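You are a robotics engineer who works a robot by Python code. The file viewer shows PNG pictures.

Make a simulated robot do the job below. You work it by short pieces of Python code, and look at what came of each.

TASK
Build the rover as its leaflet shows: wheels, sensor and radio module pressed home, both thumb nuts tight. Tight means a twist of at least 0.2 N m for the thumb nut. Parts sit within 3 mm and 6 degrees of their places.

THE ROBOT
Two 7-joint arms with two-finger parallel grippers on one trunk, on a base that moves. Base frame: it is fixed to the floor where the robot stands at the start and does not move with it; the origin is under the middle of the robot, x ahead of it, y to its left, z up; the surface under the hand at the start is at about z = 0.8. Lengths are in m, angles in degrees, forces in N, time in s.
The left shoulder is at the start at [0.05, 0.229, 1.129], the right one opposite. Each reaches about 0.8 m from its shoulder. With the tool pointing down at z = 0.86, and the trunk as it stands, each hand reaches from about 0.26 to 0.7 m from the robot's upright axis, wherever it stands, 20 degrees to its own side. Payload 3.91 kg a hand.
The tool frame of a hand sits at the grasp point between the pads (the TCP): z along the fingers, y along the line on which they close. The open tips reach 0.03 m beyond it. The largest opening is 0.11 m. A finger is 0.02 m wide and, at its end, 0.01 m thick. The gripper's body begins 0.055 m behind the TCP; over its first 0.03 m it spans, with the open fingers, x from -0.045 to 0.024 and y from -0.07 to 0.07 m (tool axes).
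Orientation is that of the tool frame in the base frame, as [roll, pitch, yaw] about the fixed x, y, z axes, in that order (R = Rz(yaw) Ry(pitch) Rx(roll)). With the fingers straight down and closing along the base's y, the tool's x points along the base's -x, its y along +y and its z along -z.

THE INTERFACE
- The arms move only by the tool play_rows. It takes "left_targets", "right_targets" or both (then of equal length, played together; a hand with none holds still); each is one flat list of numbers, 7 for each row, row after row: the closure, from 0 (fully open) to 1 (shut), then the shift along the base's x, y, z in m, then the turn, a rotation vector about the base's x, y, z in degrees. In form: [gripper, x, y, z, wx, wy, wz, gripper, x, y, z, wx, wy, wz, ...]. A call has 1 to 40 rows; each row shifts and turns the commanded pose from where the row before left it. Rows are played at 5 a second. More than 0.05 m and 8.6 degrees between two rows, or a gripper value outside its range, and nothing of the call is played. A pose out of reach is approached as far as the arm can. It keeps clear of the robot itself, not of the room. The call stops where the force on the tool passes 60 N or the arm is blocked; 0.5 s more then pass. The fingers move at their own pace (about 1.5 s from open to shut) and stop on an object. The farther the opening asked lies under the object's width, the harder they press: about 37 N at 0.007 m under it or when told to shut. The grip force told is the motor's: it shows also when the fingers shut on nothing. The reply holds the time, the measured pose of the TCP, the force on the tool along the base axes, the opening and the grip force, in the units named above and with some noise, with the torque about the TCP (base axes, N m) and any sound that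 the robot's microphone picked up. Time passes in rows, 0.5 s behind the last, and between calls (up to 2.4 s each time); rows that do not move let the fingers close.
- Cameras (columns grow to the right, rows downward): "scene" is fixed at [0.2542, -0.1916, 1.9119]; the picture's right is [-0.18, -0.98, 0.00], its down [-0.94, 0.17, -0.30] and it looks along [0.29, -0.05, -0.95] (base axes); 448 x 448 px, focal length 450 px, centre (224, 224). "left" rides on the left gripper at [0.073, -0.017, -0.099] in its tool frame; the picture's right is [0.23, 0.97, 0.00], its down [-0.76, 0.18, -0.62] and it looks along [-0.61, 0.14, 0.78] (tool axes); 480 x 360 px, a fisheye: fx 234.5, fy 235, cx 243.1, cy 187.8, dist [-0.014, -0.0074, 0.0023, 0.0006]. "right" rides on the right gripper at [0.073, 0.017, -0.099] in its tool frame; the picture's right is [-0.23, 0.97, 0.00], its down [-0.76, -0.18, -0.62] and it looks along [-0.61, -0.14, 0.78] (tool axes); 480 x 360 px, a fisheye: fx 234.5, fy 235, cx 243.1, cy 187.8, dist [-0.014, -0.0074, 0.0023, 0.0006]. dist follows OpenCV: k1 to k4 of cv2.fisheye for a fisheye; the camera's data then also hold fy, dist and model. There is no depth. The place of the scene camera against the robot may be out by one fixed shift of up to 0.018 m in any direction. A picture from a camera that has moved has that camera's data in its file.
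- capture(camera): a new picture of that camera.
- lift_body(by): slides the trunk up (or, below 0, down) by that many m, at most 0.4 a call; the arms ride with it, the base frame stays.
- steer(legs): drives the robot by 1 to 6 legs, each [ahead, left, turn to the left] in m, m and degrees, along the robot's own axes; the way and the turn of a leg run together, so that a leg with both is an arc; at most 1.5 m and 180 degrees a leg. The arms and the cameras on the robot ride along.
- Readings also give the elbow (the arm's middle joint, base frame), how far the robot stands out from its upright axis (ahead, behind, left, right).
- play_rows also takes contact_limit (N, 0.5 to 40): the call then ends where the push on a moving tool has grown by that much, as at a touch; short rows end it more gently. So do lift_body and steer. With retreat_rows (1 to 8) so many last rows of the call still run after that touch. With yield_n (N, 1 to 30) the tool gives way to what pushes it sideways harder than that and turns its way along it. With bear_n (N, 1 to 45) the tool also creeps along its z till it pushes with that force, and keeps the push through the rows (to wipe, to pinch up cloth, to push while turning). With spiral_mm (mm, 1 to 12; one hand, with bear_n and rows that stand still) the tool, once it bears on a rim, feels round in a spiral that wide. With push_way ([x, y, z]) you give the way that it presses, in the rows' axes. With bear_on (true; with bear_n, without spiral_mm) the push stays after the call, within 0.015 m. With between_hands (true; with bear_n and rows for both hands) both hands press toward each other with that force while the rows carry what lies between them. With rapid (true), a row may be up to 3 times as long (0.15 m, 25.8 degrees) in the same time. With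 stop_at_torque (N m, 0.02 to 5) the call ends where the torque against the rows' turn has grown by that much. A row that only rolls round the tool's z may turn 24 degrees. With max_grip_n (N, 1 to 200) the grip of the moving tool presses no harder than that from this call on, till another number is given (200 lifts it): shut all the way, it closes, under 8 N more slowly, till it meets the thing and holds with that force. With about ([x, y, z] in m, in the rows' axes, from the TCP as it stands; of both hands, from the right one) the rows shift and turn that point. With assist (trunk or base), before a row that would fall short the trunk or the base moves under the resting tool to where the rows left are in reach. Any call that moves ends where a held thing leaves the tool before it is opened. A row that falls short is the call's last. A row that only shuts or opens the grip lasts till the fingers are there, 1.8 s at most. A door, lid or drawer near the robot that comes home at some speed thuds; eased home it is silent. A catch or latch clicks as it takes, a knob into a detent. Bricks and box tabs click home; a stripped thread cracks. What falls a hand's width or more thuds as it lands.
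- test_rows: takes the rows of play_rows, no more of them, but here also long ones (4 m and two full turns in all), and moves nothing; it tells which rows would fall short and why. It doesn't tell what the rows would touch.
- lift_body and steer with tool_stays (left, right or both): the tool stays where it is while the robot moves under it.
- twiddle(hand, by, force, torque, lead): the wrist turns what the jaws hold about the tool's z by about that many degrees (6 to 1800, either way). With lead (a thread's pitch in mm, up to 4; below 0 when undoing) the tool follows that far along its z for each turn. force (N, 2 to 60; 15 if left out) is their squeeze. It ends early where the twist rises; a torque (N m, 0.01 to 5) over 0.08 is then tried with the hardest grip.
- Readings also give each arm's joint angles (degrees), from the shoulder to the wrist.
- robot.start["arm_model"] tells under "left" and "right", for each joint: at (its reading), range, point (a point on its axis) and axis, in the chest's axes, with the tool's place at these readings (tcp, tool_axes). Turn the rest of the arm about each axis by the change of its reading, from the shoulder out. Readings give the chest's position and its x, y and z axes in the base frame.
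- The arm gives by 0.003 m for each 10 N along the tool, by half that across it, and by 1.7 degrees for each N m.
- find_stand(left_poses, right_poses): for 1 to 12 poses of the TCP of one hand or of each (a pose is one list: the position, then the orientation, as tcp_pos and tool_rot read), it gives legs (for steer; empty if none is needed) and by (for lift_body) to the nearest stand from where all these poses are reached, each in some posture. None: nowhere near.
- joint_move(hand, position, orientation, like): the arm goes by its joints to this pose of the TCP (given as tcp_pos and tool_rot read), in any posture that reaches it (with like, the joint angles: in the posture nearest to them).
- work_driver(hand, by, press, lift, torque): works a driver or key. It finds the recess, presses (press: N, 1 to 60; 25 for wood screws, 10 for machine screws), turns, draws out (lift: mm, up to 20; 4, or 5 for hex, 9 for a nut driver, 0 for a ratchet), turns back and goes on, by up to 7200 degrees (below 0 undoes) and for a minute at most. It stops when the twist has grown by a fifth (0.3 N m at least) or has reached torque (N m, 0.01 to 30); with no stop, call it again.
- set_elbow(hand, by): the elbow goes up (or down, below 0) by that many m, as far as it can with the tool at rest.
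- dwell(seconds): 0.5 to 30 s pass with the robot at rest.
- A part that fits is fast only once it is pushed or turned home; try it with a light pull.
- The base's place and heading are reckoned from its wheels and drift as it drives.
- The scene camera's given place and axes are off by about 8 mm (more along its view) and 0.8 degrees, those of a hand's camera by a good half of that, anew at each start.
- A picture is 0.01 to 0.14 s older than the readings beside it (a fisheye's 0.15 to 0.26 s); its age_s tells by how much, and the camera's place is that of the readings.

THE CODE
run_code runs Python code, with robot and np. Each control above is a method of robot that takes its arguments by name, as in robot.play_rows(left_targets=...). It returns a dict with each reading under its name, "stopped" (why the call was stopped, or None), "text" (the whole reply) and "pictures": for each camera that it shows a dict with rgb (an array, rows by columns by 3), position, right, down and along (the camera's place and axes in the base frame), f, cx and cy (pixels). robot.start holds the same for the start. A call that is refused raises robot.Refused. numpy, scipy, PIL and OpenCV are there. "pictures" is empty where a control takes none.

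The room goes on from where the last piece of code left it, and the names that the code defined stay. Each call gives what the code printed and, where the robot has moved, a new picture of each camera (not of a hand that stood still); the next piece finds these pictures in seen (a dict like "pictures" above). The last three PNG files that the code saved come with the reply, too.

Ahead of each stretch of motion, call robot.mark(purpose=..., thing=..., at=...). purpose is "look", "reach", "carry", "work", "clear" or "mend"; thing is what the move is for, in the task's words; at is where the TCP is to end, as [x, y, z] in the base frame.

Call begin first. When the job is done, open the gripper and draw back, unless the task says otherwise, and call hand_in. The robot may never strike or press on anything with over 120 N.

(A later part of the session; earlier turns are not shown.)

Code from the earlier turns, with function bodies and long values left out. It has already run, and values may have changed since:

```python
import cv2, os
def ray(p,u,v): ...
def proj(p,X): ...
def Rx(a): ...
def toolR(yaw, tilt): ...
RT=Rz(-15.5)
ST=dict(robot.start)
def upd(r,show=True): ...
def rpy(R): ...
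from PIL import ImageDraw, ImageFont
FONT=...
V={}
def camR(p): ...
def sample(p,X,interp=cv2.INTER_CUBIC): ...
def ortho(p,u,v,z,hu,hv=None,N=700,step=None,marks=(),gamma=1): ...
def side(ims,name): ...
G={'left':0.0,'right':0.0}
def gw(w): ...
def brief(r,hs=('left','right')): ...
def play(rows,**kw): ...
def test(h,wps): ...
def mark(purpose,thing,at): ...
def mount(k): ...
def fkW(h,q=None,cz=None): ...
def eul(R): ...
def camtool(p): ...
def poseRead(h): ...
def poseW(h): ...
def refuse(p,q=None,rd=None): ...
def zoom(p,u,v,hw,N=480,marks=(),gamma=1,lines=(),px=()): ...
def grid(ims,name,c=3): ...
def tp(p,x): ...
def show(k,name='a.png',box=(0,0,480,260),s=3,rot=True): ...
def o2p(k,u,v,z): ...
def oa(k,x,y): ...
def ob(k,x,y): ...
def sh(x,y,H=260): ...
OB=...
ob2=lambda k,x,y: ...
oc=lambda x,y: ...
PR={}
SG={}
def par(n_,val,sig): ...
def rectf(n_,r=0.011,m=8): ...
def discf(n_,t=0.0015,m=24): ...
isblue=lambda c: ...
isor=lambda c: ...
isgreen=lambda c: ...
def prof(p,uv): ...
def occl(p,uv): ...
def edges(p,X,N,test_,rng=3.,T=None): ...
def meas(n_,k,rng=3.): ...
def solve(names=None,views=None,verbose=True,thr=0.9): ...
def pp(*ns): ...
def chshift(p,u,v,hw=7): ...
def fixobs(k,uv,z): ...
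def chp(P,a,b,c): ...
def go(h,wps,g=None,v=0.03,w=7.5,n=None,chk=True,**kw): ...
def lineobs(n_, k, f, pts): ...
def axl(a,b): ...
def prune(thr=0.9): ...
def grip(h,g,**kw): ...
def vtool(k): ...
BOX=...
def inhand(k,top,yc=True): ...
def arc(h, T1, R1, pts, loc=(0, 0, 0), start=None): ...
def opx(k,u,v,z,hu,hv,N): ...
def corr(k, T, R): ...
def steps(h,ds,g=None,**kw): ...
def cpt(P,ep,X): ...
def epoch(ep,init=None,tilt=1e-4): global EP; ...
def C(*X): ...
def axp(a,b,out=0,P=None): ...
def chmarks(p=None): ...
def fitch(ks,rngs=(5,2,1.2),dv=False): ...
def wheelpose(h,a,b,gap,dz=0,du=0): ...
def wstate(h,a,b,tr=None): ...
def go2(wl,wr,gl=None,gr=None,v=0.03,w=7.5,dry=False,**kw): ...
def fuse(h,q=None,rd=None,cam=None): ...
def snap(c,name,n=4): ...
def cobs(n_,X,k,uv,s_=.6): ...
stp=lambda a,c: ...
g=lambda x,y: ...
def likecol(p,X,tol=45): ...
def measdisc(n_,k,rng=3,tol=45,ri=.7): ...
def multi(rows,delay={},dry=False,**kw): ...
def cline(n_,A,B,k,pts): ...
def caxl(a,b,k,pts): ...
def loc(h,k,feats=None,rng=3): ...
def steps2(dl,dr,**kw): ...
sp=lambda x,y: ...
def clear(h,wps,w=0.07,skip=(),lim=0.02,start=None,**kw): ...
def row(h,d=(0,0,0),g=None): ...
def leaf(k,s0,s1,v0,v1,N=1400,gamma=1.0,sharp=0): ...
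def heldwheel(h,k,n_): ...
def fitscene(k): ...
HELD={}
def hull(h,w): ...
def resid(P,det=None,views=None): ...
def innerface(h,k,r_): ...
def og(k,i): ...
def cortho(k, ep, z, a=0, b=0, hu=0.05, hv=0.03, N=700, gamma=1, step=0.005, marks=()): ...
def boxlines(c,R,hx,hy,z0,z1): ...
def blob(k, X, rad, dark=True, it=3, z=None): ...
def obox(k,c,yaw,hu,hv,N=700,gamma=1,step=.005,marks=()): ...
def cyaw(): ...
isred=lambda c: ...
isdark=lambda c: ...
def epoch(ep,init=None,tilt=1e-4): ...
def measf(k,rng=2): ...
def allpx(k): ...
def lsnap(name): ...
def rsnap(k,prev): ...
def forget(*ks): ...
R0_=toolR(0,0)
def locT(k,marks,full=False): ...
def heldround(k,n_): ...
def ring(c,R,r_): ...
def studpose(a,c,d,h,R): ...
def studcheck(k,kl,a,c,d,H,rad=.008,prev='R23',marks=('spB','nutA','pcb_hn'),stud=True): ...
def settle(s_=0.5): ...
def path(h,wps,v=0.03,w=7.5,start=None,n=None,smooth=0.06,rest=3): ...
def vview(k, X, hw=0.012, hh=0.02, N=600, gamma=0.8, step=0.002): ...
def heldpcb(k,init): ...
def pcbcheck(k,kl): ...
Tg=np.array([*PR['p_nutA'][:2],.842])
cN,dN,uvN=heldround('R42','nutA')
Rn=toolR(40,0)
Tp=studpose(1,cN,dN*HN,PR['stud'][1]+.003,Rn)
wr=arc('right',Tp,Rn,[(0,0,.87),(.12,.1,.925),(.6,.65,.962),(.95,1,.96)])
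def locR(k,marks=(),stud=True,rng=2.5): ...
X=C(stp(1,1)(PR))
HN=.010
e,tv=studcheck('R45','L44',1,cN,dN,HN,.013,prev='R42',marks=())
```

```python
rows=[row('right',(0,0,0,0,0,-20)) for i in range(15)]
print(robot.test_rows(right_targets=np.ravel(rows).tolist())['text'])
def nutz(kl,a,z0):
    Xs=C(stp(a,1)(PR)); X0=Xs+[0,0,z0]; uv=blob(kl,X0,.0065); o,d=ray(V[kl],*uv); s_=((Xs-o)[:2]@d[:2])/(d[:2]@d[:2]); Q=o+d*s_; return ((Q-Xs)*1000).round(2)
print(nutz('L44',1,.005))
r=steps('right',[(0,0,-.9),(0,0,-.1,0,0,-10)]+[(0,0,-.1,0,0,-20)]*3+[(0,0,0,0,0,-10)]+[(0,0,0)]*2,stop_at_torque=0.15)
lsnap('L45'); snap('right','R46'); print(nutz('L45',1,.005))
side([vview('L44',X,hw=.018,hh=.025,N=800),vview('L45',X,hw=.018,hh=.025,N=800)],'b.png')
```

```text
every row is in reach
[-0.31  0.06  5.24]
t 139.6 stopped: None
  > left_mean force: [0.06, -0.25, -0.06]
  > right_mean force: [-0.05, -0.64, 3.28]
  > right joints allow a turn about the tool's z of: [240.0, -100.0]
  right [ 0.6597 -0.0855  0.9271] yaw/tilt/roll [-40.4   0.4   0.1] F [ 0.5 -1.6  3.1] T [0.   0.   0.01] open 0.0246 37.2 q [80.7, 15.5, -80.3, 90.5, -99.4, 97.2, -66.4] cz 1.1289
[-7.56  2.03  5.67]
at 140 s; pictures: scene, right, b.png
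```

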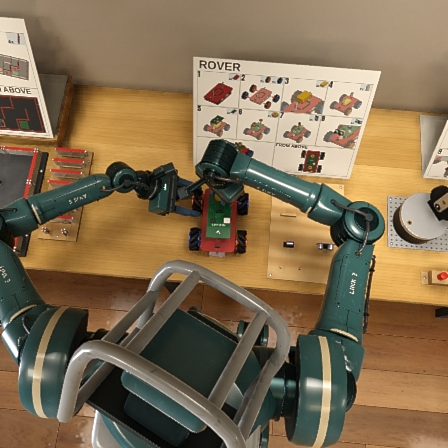

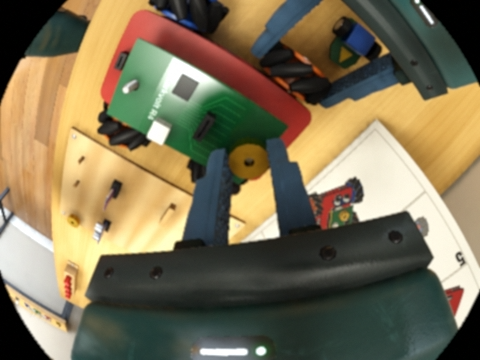

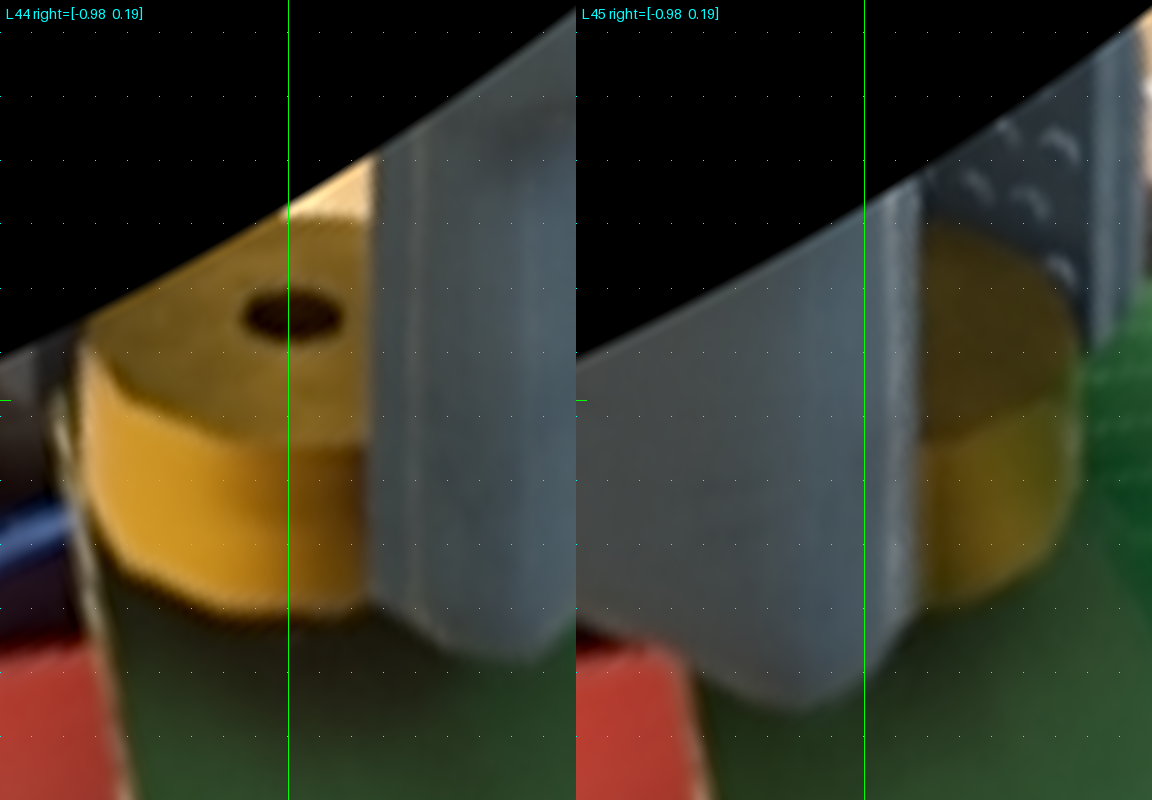

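```python
pL=V['L25']; RLc=camR(pL)
def cambox(o,Rc,s_=.0125,z0=0,z1=-.025):
    L=boxlines(o,Rc,s_,s_,z0,z1); return L
snap('scene','S4',4); tR=poseW('right'); oR=V['R46']['position']
grid([zoom(V['R29'],440,200,45,N=700,lines=cambox(pL['position'],RLc),gamma=.6),zoom(V['S4'],195,185,35,N=700,lines=cambox(pL['position'],RLc)+cambox(oR,camR(V['R46'])),gamma=.6),
zoom(V['S1'],238,225,30,N=700,lines=cambox(V['L1']['position'],camR(V['L1'])),gamma=.6),zoom(V['S1'],345,230,30,N=700,lines=cambox(V['R1']['position'],camR(V['R1'])),gamma=.6)],'a.png',2)
```

```text
at 140 s; pictures: a.png
```

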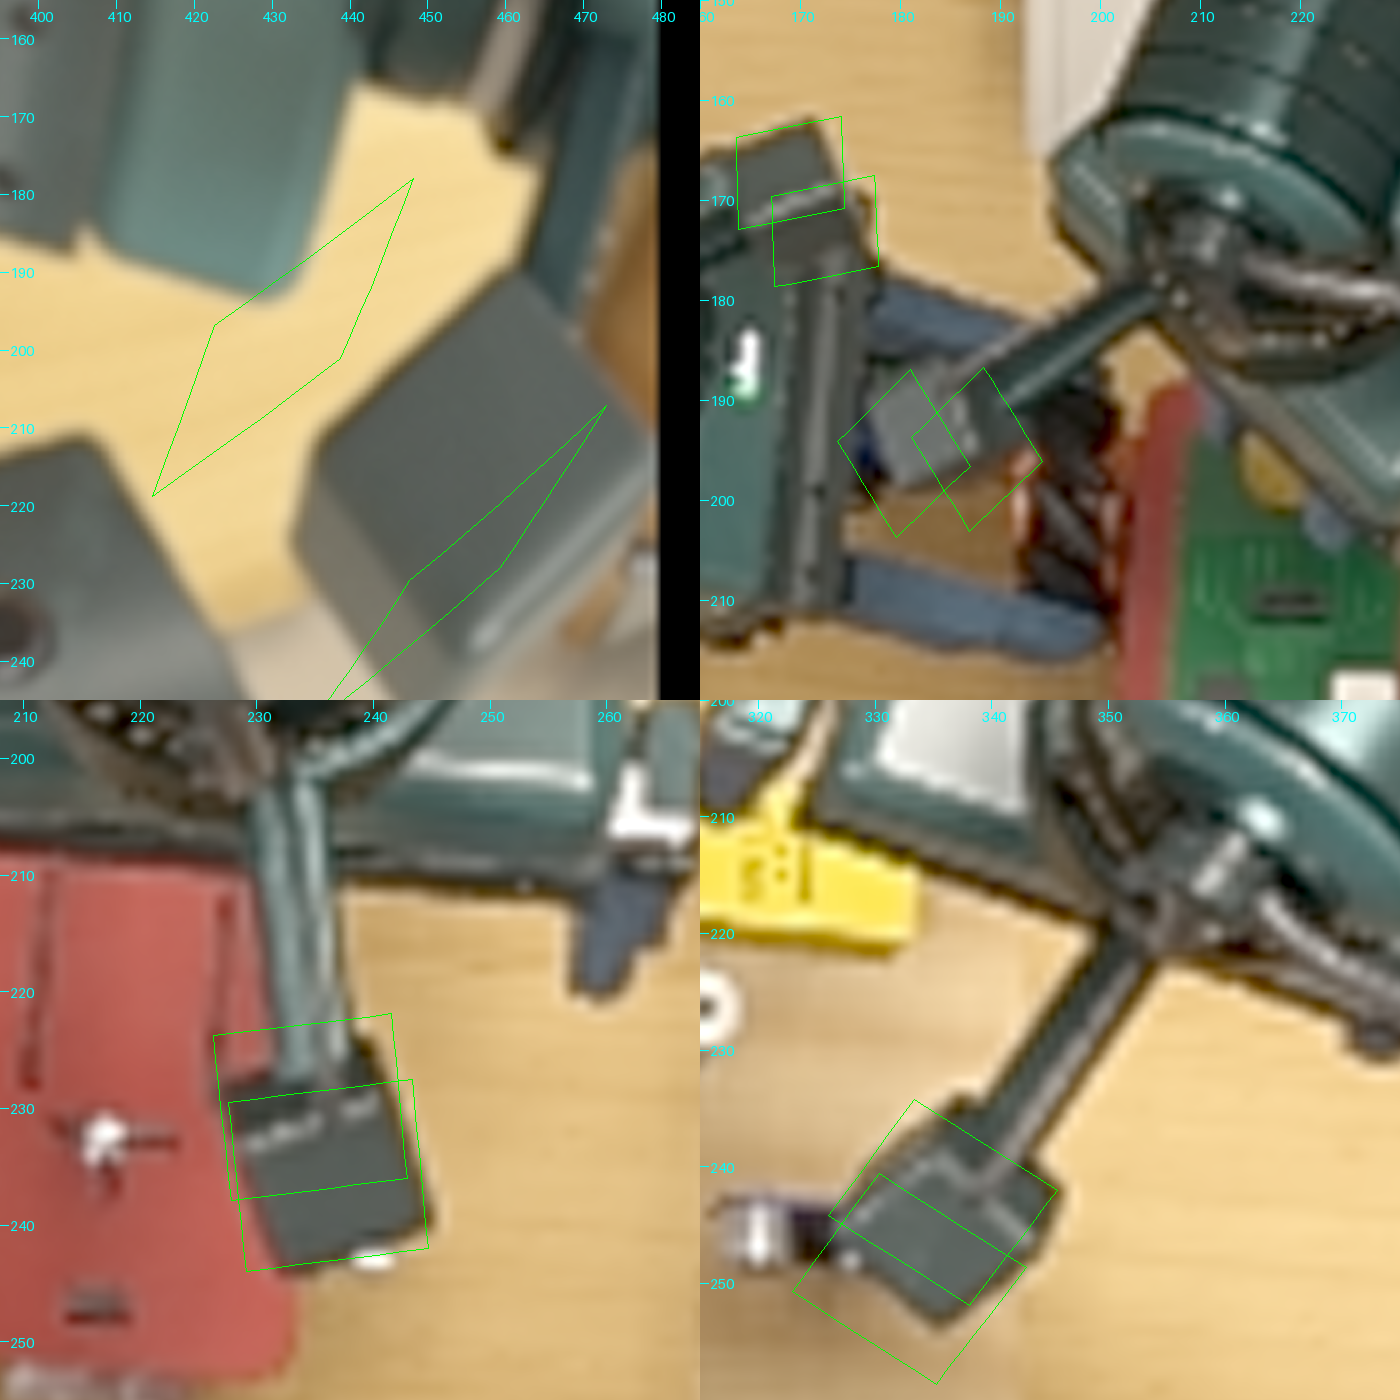

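```python
r=upd(robot.twiddle(hand='right',by=360,force=15,torque=0.28,lead=0.8),False); brief(r); G['right']=gw(ST['right_opening'])
lsnap('L46'); snap('right','R47')
side([vview('L44',X,hw=.018,hh=.025,N=800),vview('L46',X,hw=.018,hh=.025,N=800)],'b.png')
```

```text
t 151.6 stopped: None
  > left_mean force: [0.5, -0.28, 0.44]
  > right_mean force: [0.1, 0.15, -0.23]
  > fingers rolled: 360.0
  > strokes: 3
  left [ 0.6632 -0.0065  0.8536] yaw/tilt/roll [ 92.1 -50.1  -0.1] F [-0.3  0.4  0.2] T [-0.02  0.06  0.03] open 0.0588 37.3 q [69.8, 45.8, -91.1, 98.2, -65.3, 39.4, -56.7] cz 1.13
  right [ 0.6599 -0.0852  0.9257] yaw/tilt/roll [139.6  -0.    0.1] F [-0.4 -0.1 -0.6] T [ 0.   -0.01 -0.02] open 0.0385 0.1 q [76.2, 14.5, -75.0, 90.1, -103.6, 101.3, 112.4] cz 1.13
at 152 s; pictures: scene, right, b.png
```

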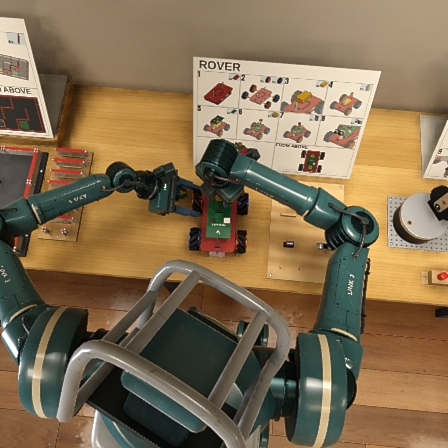

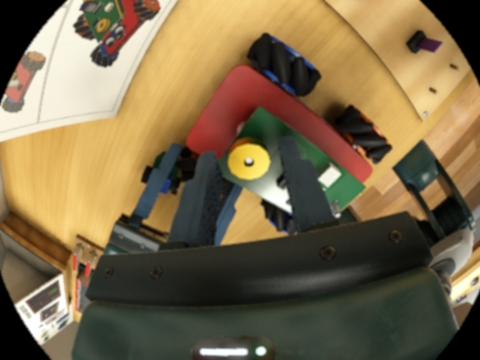

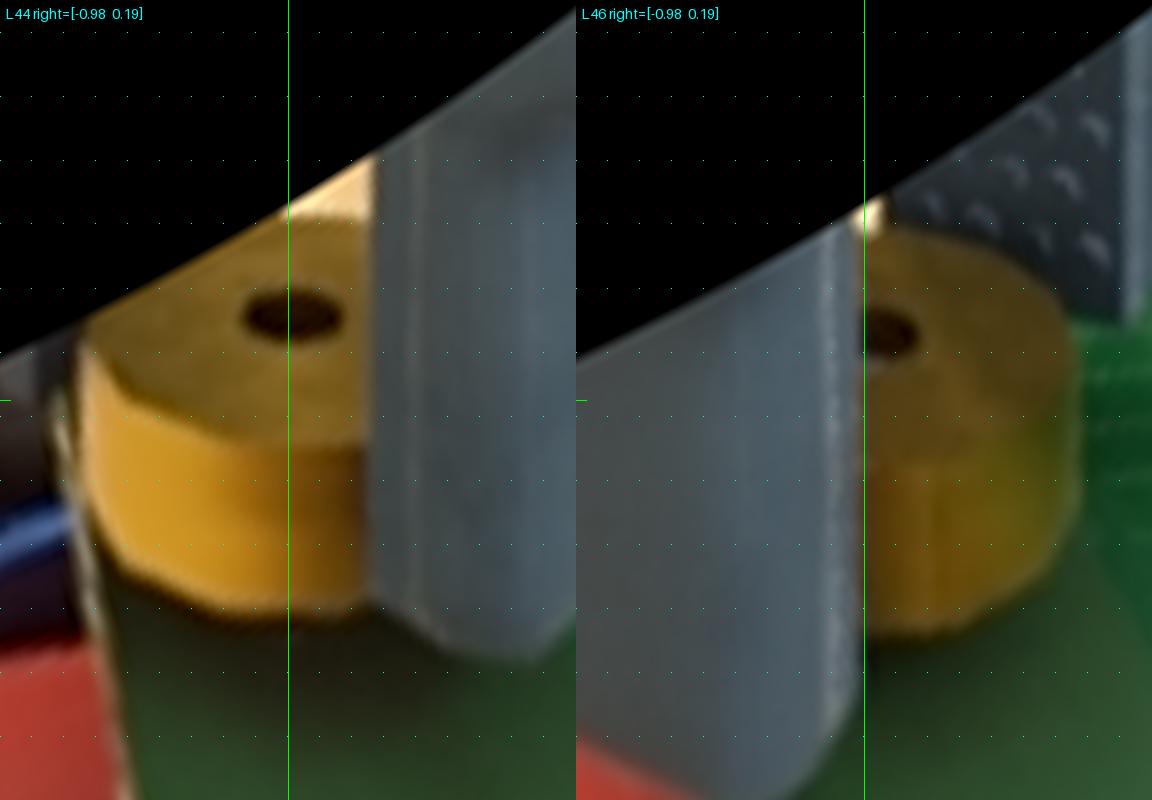

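```python
ims=[cortho(k,'e',.0405,a=.002,hu=.026,hv=.03,N=600,gamma=.7) for k in ('L41','R44','R45','R46')]
grid(ims,'a.png',2)
side([zoom(V['L44'],295,30,25,N=600,gamma=.4),zoom(V['L3'],28,131,12,N=600,gamma=1)],'b.png')
```

```text
at 152 s; pictures: a.png, b.png
```

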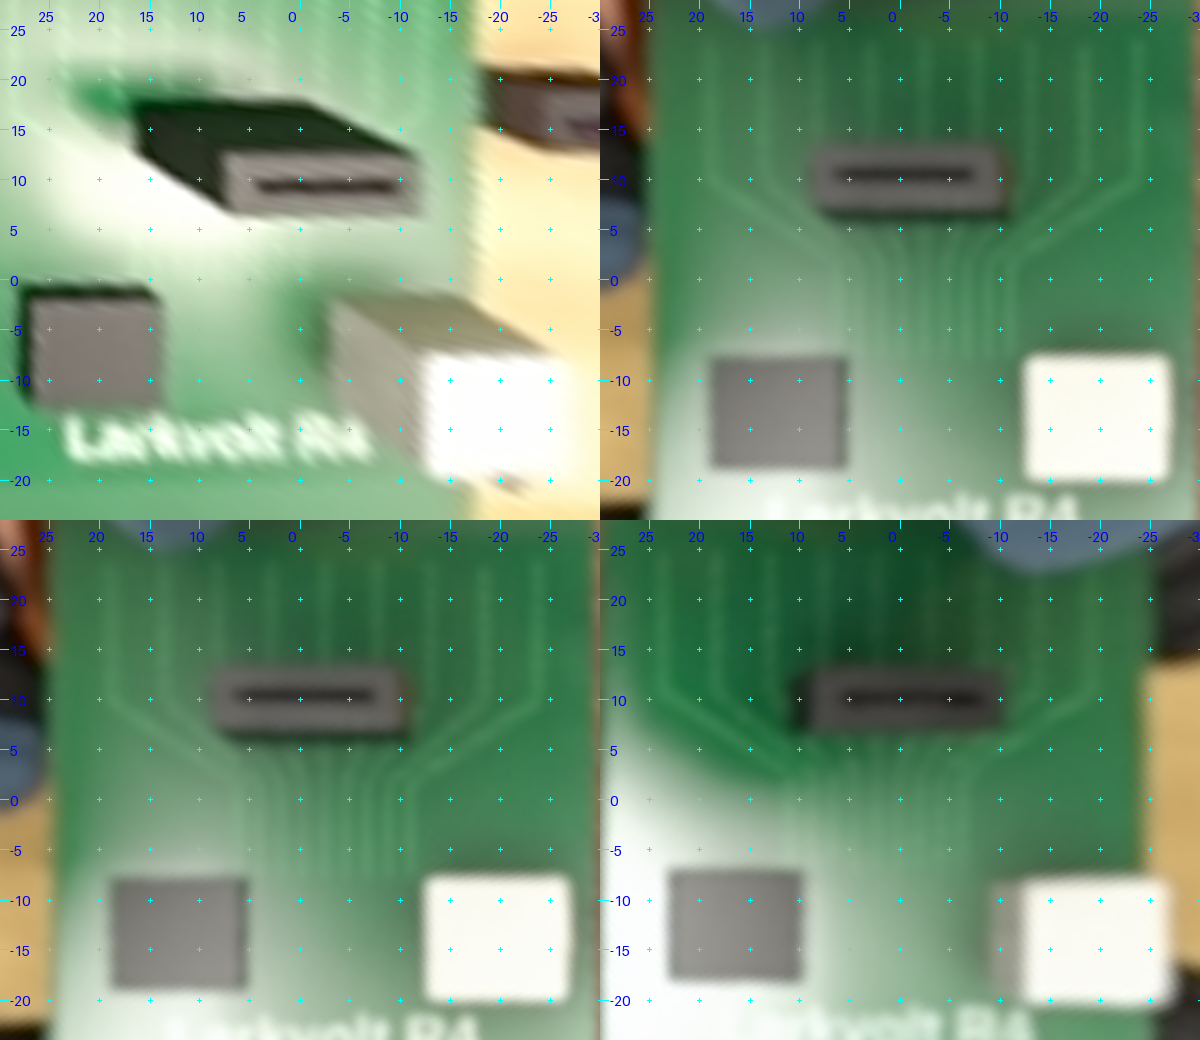

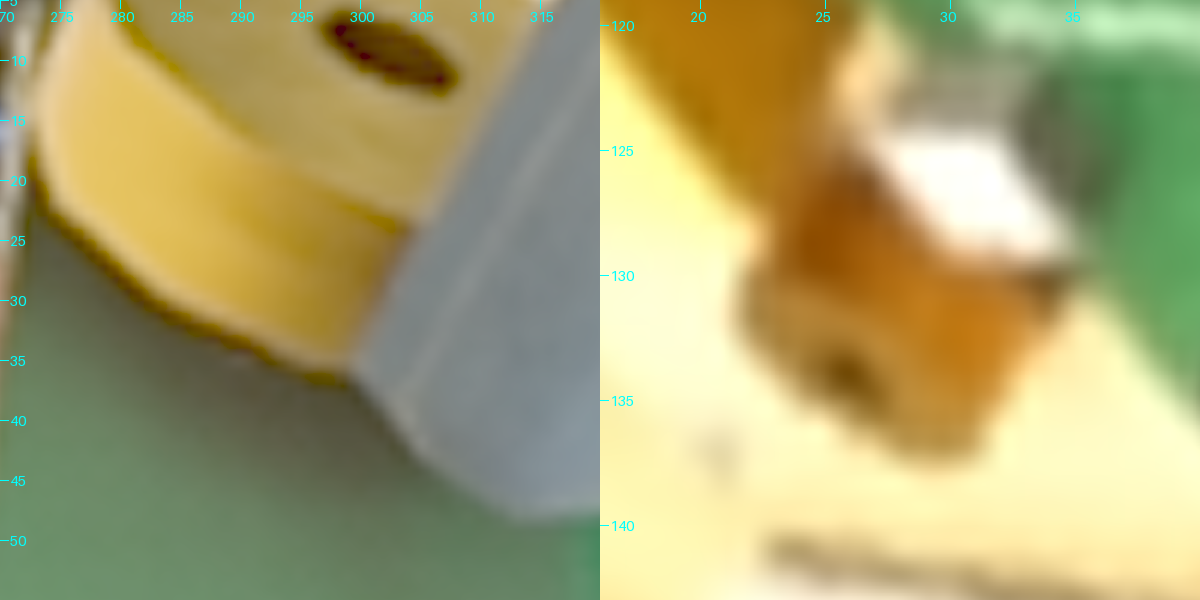

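```python
def prof_rows(total,mx=23.5):
    n=int(np.ceil(abs(total)/mx+1)); w=np.ones(n); w[0]=w[-1]=.5; return w/w.sum()
def back(deg,dz=0.,lift=3.):
    w=prof_rows(deg); z=np.zeros(len(w)); z[0]=lift; z[-1]=-lift+dz
    rows=[row('right',g=gw(.032))]+[row('right',(0,0,zz,0,0,deg*a),g=gw(.032)) for a,zz in zip(w,z)]+[row('right',g=1)]
    return play({'right':rows},max_grip_n=12)
def fwd(deg,pitch=.9,tq=.12,mx=23.5):
    w=prof_rows(deg,mx)
    return play({'right':[row('right',(0,0,-pitch*deg*a/360,0,0,-deg*a),g=1) for a in w]+[row('right',g=1)]},stop_at_torque=tq)
back(270); r=fwd(300)
lsnap('L47'); snap('right','R48')
side([vview('L46',X,hw=.018,hh=.025,N=800),vview('L47',X,hw=.018,hh=.025,N=800)],'b.png')
```

```text
Traceback (most recent call last):
  File "code88", line 11, in <module>
    back(270); r=fwd(300)
    ~~~~^^^^^
  File "code88", line 7, in back
    return play({'right':rows},max_grip_n=12)
  File "code10", line 34, in play
    r=upd(robot.play_rows(**{h+'_targets':np.asarray(a,float).ravel().tolist() for h,a in rows.items()},**kw),False)
          ~~~~~~~~~~~~~~~^^^^^^^^^^^^^^^^^^^^^^^^^^^^^^^^^^^^^^^^^^^^^^^^^^^^^^^^^^^^^^^^^^^^^^^^^^^^^^^^^^^^
Refused: row 2 steps farther than a row can; nothing moved
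at 152 s; pictures: scene
```

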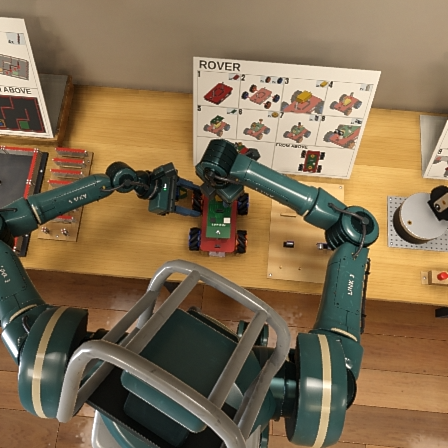

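```python
def back(deg,dz=0.,lift=2.5,gn=12):
    n=int(np.ceil((deg-16)/23.7)); o=gw(.032)
    rows=[row('right',g=o),row('right',(0,0,lift,0,0,8),g=o)]+[row('right',(0,0,0,0,0,(deg-16)/n),g=o)]*n+[row('right',(0,0,dz-lift,0,0,8),g=o),row('right',g=1)]
    return play({'right':rows},max_grip_n=gn)
back(270); r=fwd(300)
lsnap('L47'); snap('right','R48')
side([vview('L46',X,hw=.018,hh=.025,N=800),vview('L47',X,hw=.018,hh=.025,N=800)],'b.png')
```

```text
t 156.0 stopped: None
  > right joints allow a turn about the tool's z of: [330.0, -10.0]
  right [ 0.66   -0.0851  0.9263] yaw/tilt/roll [49.5 -0.1  0.2] F [2.5 0.1 0. ] T [ 0.01 -0.05 -0.03] open 0.0251 9.7 q [85.2, 16.0, -86.3, 90.1, -94.5, 92.3, -156.1] cz 1.13
t 159.2 stopped: None
  > right joints allow a turn about the tool's z of: [30.0, -310.0]
  right [ 0.6599 -0.0851  0.9252] yaw/tilt/roll [109.5  -0.1  -0.1] F [0.  0.2 0. ] T [-0.01  0.02  0.01] open 0.0249 9.8 q [76.9, 14.7, -76.0, 90.2, -103.0, 100.5, 142.9] cz 1.1299
at 159 s; pictures: scene, right, b.png
```

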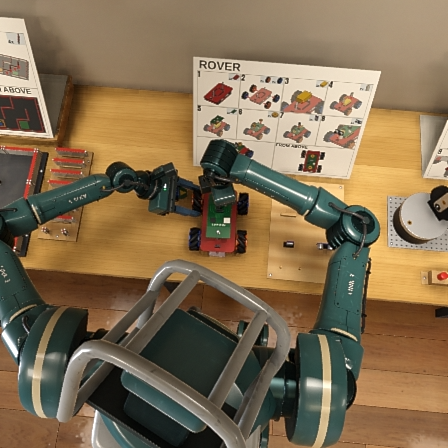

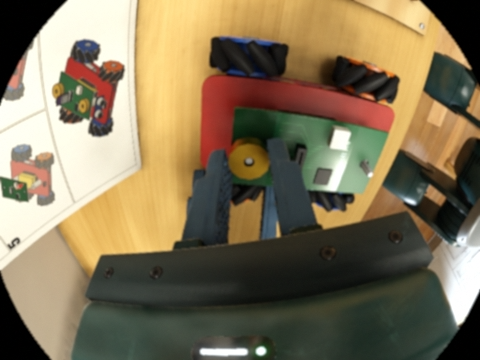

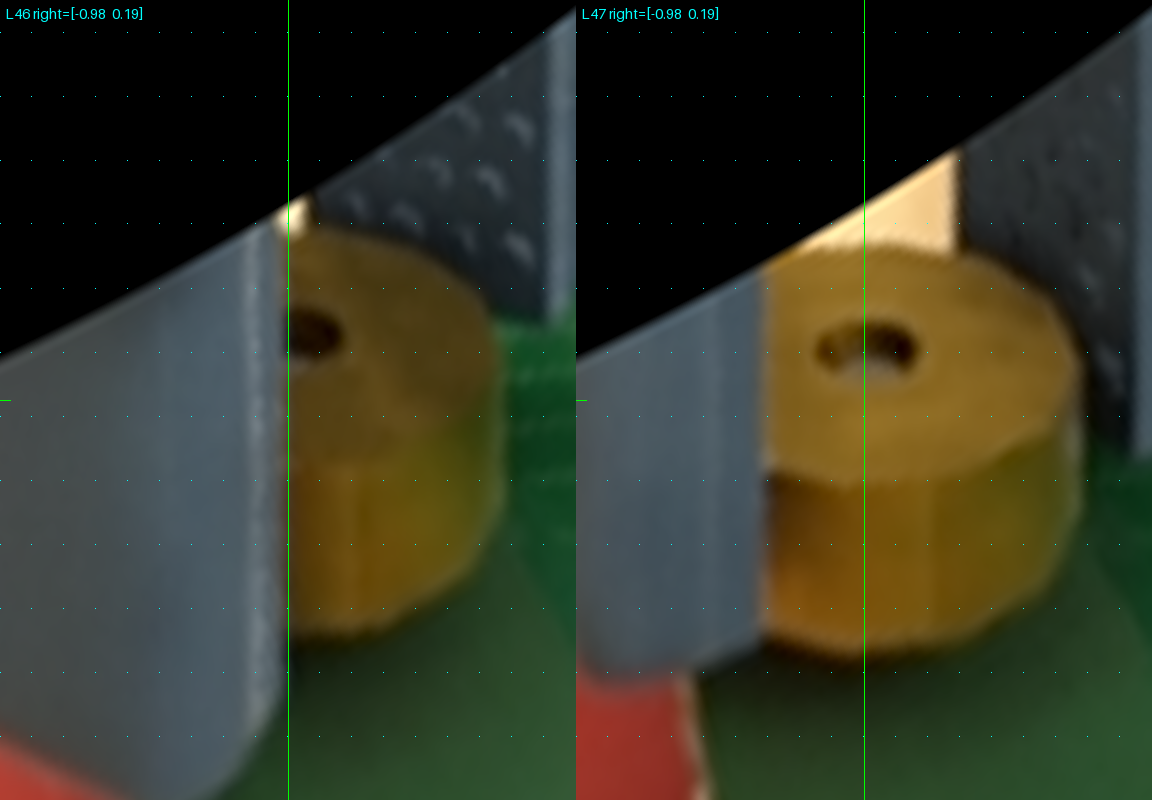

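```python
def tz(): return round(float((RT.T@ST['right_torque'])[2]),3)
for i in range(2):
    back(300); r=fwd(300,1.0,tq=.1); lsnap('Ln%d'%i)
    if r['stopped'] or abs(tz())>.08: break
side([vview(k,X,hw=.015,hh=.025,N=800) for k in ['L47']+['Ln%d'%j for j in range(i+1)]],'b.png')
```

```text
t 163.8 stopped: None
  > right joints allow a turn about the tool's z of: [330.0, -10.0]
  right [ 0.6595 -0.0856  0.9245] yaw/tilt/roll [49.6 -0.2 -0.1] F [-0.1 -3.4  0.3] T [-0.05  0.03  0.04] open 0.0249 10.3 q [85.8, 15.9, -87.4, 90.1, -94.0, 91.7, -155.9] cz 1.1299
t 167.0 stopped: None
  > right joints allow a turn about the tool's z of: [30.0, -310.0]
  right [ 0.6602 -0.0854  0.9235] yaw/tilt/roll [109.4  -0.5  -0. ] F [-1.4 -3.3  0. ] T [-0.08  0.04  0.  ] open 0.0248 10.1 q [77.1, 14.6, -76.3, 90.1, -103.0, 100.5, 143.0] cz 1.129
t 171.4 stopped: None
  > right joints allow a turn about the tool's z of: [330.0, -10.0]
  right [ 0.66   -0.0851  0.9231] yaw/tilt/roll [49.8 -0.3  0.2] F [-0.1  0.5 -0.8] T [-0.    0.01 -0.01] open 0.0248 10.4 q [85.8, 15.8, -87.4, 89.8, -93.8, 91.7, -156.4] cz 1.129
t 174.6 stopped: None
  > right joints allow a turn about the tool's z of: [30.0, -310.0]
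  right [ 0.6599 -0.0847  0.9228] yaw/tilt/roll [109.4  -0.6   0.1] F [-0.8 -2.1  0.3] T [-0.08  0.03  0.05] open 0.0248 10.1 q [77.0, 14.4, -76.4, 89.9, -103.1, 100.6, 143.1] cz 1.1289
at 175 s; pictures: scene, b.png
```

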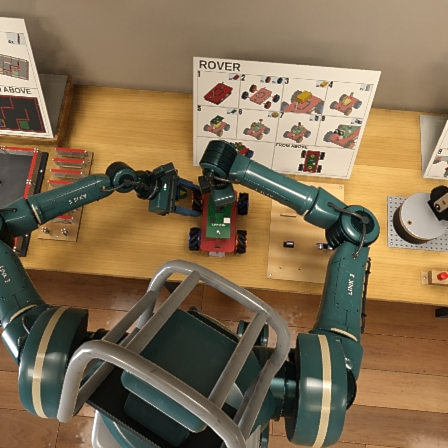

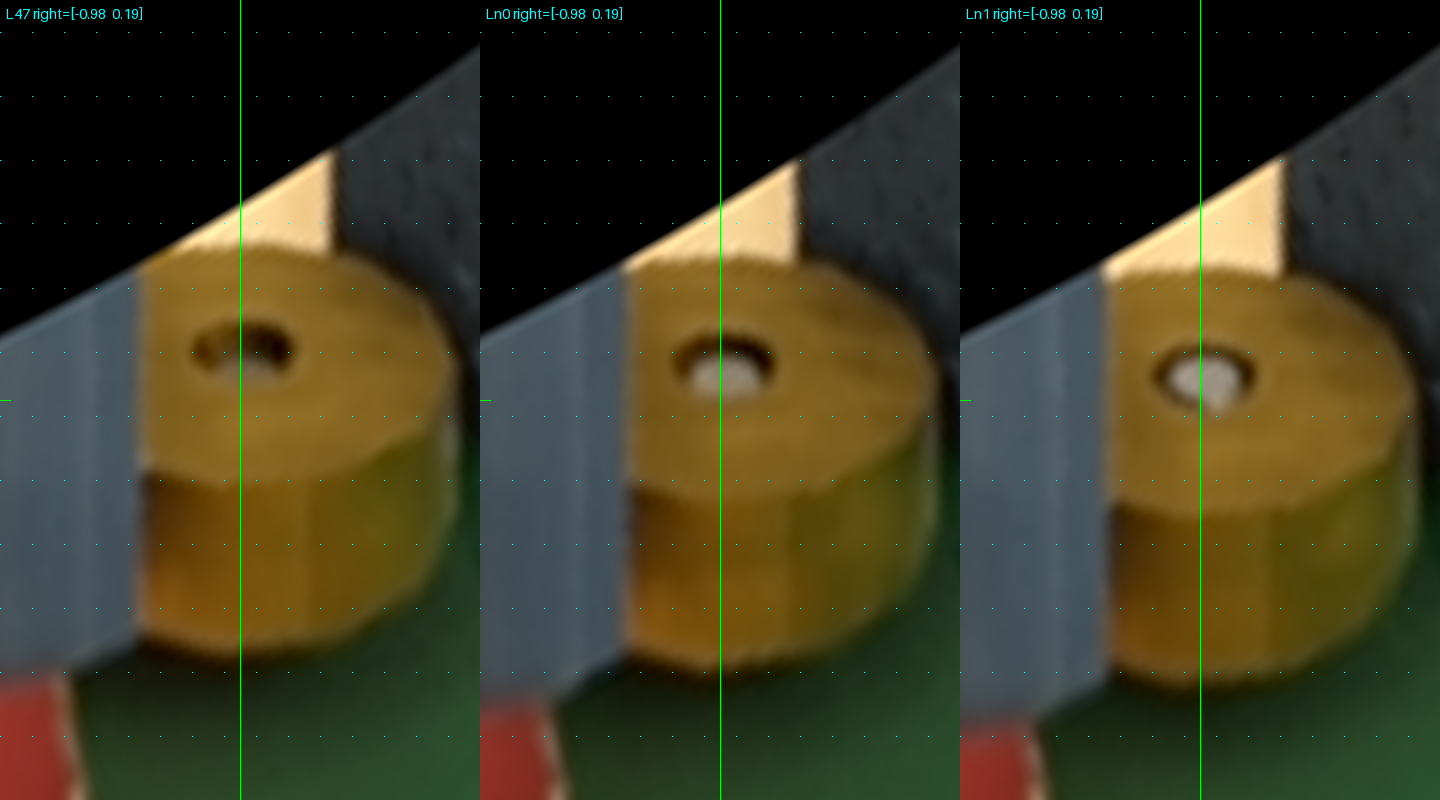

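```python
def back(deg,dz=0.,lift=2.5,gn=12,xy=None):
    t,R=poseW('right'); lv=np.degrees(np.cross(R[:,2],[0,0,-1.]))*.7; d=(0,0) if xy is None else (np.array(xy)-t[:2])*700
    n=int(np.ceil((deg-16)/23.7)); o=gw(.032)
    rows=[row('right',g=o),row('right',(*d,lift,lv[0],lv[1],8),g=o)]+[row('right',(0,0,0,0,0,(deg-16)/n),g=o)]*n+[row('right',(0,0,dz-lift,0,0,8),g=o),row('right',g=1)]
    return play({'right':rows},max_grip_n=gn)
for i in range(2,4):
    back(300,dz=.5,lift=3.5); r=fwd(300,1.0,tq=.1); lsnap('Ln%d'%i)
    if r['stopped'] or abs(tz())>.08: break
side([vview(k,X,hw=.015,hh=.025,N=800) for k in ['Ln%d'%j for j in range(1,i+1)]],'b.png')
```

```text
t 179.1 stopped: None
  > right joints allow a turn about the tool's z of: [330.0, -10.0]
  right [ 0.6599 -0.0848  0.9227] yaw/tilt/roll [49.7  0.2  0.2] F [-0.2  1.1  0.2] T [-0.03  0.    0.01] open 0.0248 10.7 q [85.7, 16.1, -87.5, 90.2, -94.0, 91.1, -156.2] cz 1.1289
t 180.9 stopped: stopped in row 7 (right hand): the torque grew by the amount asked; the commanded pose is now the measured one
  > right joints allow a turn about the tool's z of: [230.0, -120.0]
  > stopped in row 7 (right hand): the torque grew by the amount asked; the commanded pose is now the measured one
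  right [ 0.6598 -0.0848  0.9227] yaw/tilt/roll [-56.3   0.1   0.1] F [ 0.4 -1.5  0.2] T [-0.01  0.02 -0.02] open 0.0253 10.9 q [83.9, 15.9, -85.2, 90.3, -96.0, 93.1, -50.1] cz 1.1289
at 181 s; pictures: scene, right, b.png
```

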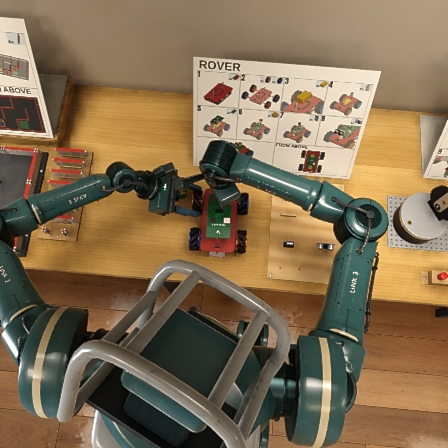

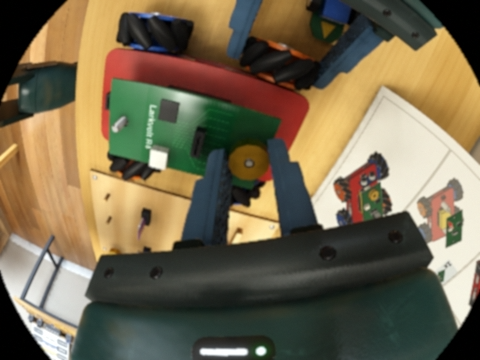

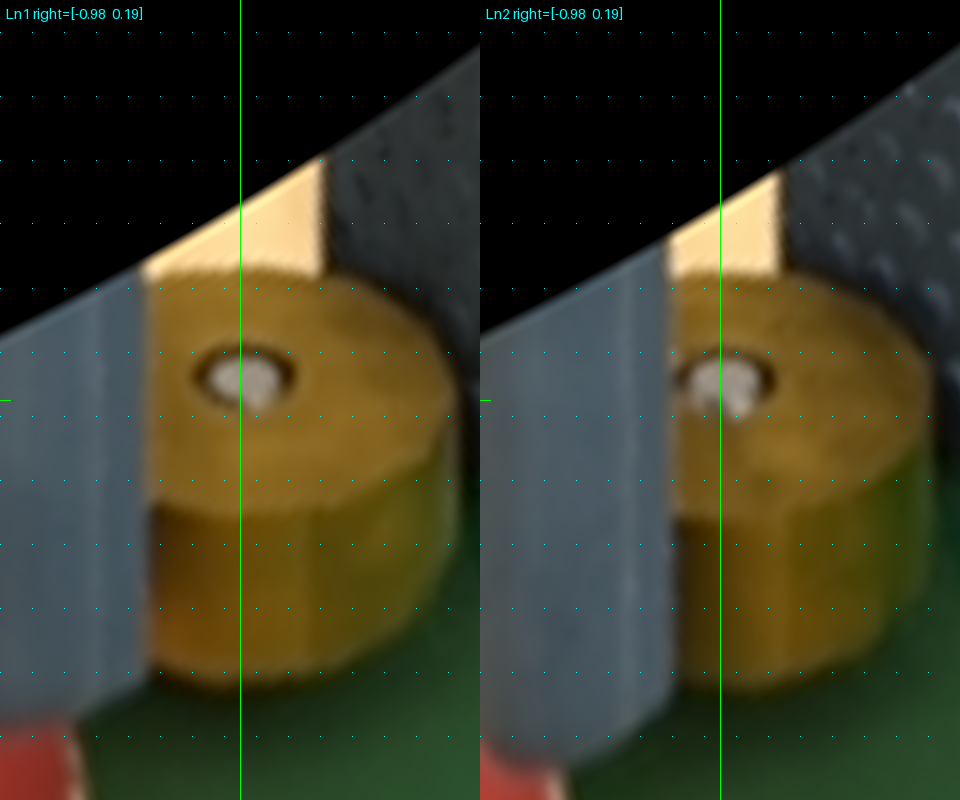

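```python
play({'right':[row('right',g=1)]},max_grip_n=200)
def nudge(deg):
    r=upd(robot.play_rows(right_targets=np.ravel([row('right',(0,0,0,0,0,-deg/2))]*2).tolist()),False)
    hs=[l for l in r['text'].split('\n') if l.startswith('heard')]
    print('yaw',eul(poseW('right')[1])[0],'tz',tz(),'open',ST['right_opening'],'F',(RT.T@ST['right_wrist_force']).round(1),'left tz',(RT.T@ST['left_torque'])[2].round(2),'F',(RT.T@ST['left_wrist_force']).round(1),hs,r['stopped']); return tz()
for i in range(8):
    q=nudge(4)
    if q>0.2: break
```

```text
t 181.3 stopped: None
  > left_mean force: [0.44, 0.15, 0.15]
  > right_mean force: [-0.15, 0.41, 0.0]
  > right joints allow a turn about the tool's z of: [230.0, -120.0]
  right [ 0.6598 -0.0848  0.9227] yaw/tilt/roll [-56.3   0.1   0.1] F [ 0.7 -0.3 -0.2] T [ 0.   -0.01 -0.04] open 0.0248 35.2 q [83.9, 15.9, -85.2, 90.3, -96.0, 93.1, -50.1] cz 1.1289
yaw -59.77 tz 0.18 open 0.0242 F [-0.  -0.6 -0.1] left tz 0.04 F [-0.7 -0.2  0.7] [] None
yaw -63.78 tz 0.27 open 0.0242 F [-0.3 -0.9  0.5] left tz 0.0 F [1.  0.8 0.3] [] None
at 183 s; pictures: scene, right
```

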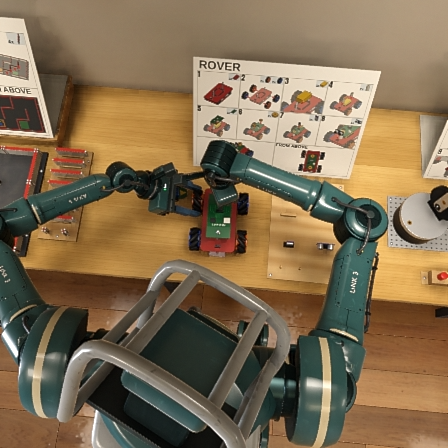

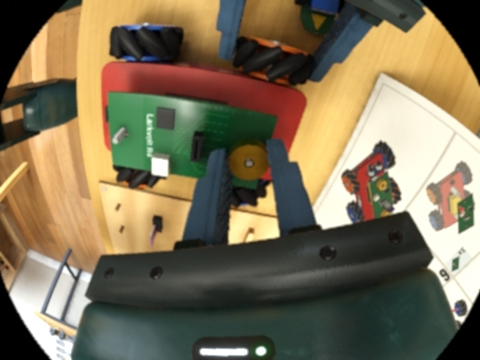

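```python
lsnap('L48'); q=[nudge(2)]
for i in range(2): settle(); q.append(tz())
print(q,np.mean(q)); brief(ST); lsnap('L49')
side([vview(k,X,hw=.015,hh=.025,N=800,gamma=.6) for k in ['Ln2','L48','L49']],'b.png')
```

```text
yaw -65.78 tz 0.25 open 0.0242 F [-0.7 -0.5  0.3] left tz -0.04 F [ 0.5 -0.5  0.1] [] None
[0.25, 0.15, 0.09] 0.16333333333333333
t 184.2 stopped: None
  > left_mean force: [0.91, -0.2, 0.34]
  > right_mean force: [-0.1, -0.53, -0.04]
  left [ 0.6636 -0.0063  0.8531] yaw/tilt/roll [ 92. -50.   0.] F [ 0.4 -0.5  0.3] T [-0.01  0.09  0.  ] open 0.0588 36.6 q [69.9, 45.8, -91.1, 98.2, -65.3, 39.5, -56.7] cz 1.1289
  right [ 0.6598 -0.0848  0.9225] yaw/tilt/roll [-66.1   0.1   0.1] F [0.1 0.2 0.6] T [-0.03 -0.01  0.09] open 0.0242 34.8 q [83.7, 15.8, -85.0, 90.2, -96.2, 93.4, -40.4] cz 1.1289
at 184 s; pictures: scene, b.png
```

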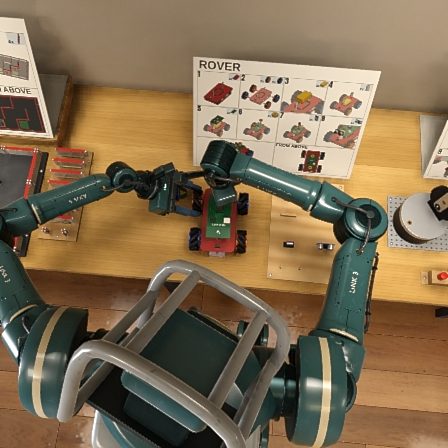

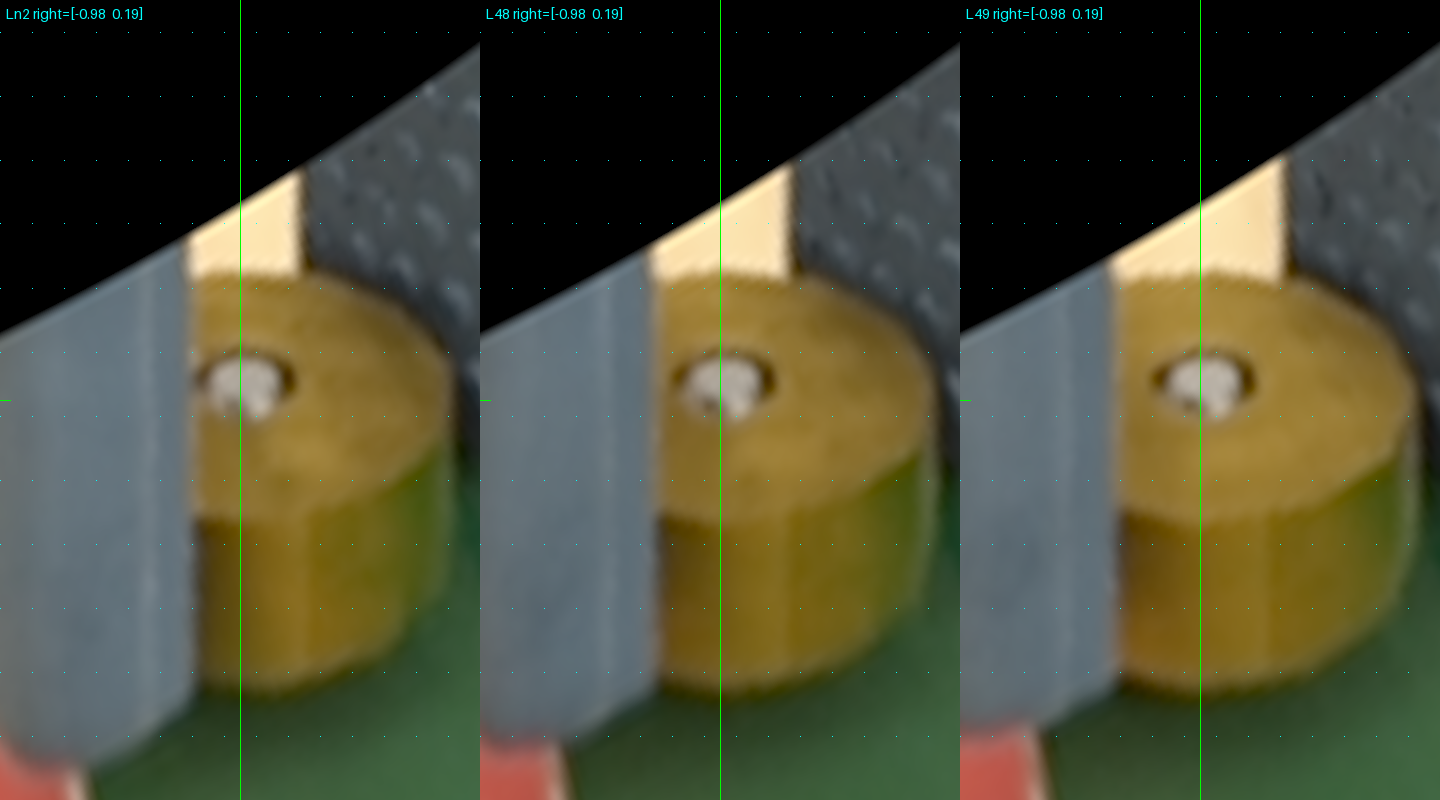

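```python
r=play({'right':[row('right',(0,0,0,0,0,-1.2))]*14},stop_at_torque=0.27); brief(ST,['left'])
lsnap('L50'); snap('right','R49')
print(cv2.phaseCorrelate(V['L41']['rgb'][0:110,40:150].mean(2),V['L50']['rgb'][0:110,40:150].mean(2)))
```

```text
t 189.1 stopped: None
  > right joints allow a turn about the tool's z of: [200.0, -140.0]
  right [ 0.6599 -0.0852  0.9228] yaw/tilt/roll [-82.6   0.3  -0.1] F [-0.1  0.5  0.2] T [ 0.04 -0.05  0.16] open 0.0247 36.3 q [83.4, 15.7, -84.5, 90.0, -96.4, 94.0, -24.0] cz 1.1289
t 189.1 stopped: None
  > right joints allow a turn about the tool's z of: [200.0, -140.0]
  left [ 0.6636 -0.0065  0.8535] yaw/tilt/roll [ 91.9 -50.1  -0. ] F [ 0.9 -0.1 -0.7] T [-0.03  0.06 -0.07] open 0.0588 36.7 q [69.9, 45.8, -91.0, 98.2, -65.2, 39.6, -56.8] cz 1.1289
((-0.12219827926917759, 0.14092974414096915), 1.0059985723543006)
at 189 s; pictures: scene, right
```

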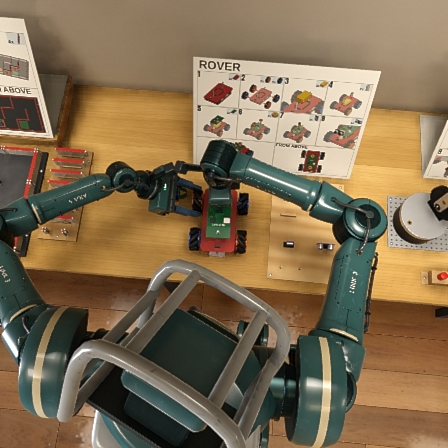

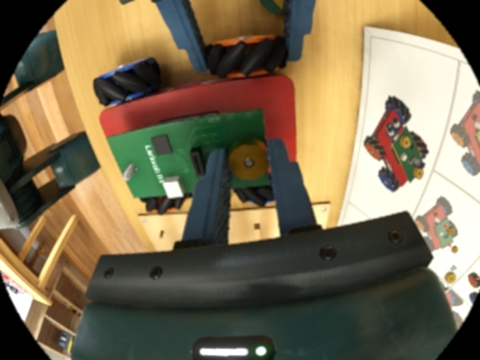

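```python
ims=[]
for k,z in (('L44',.0052),('L47',.00325),('Ln1',.00155),('Ln2',.00125),('L49',.00125),('L50',.00125)):
    p=V[k]; im=obox(k,X+[0,0,z],0,.017,.024,N=700,gamma=.6); ImageDraw.Draw(im).text((300,20),k,fill='white',font=FONT); ims.append(im)
grid(ims,'a.png',2)
grid([zoom(V[k],248,160,28,N=480,gamma=.6) for k in ('R42','R48','R49')],'b.png')
```

```text
at 189 s; pictures: a.png, b.png
```

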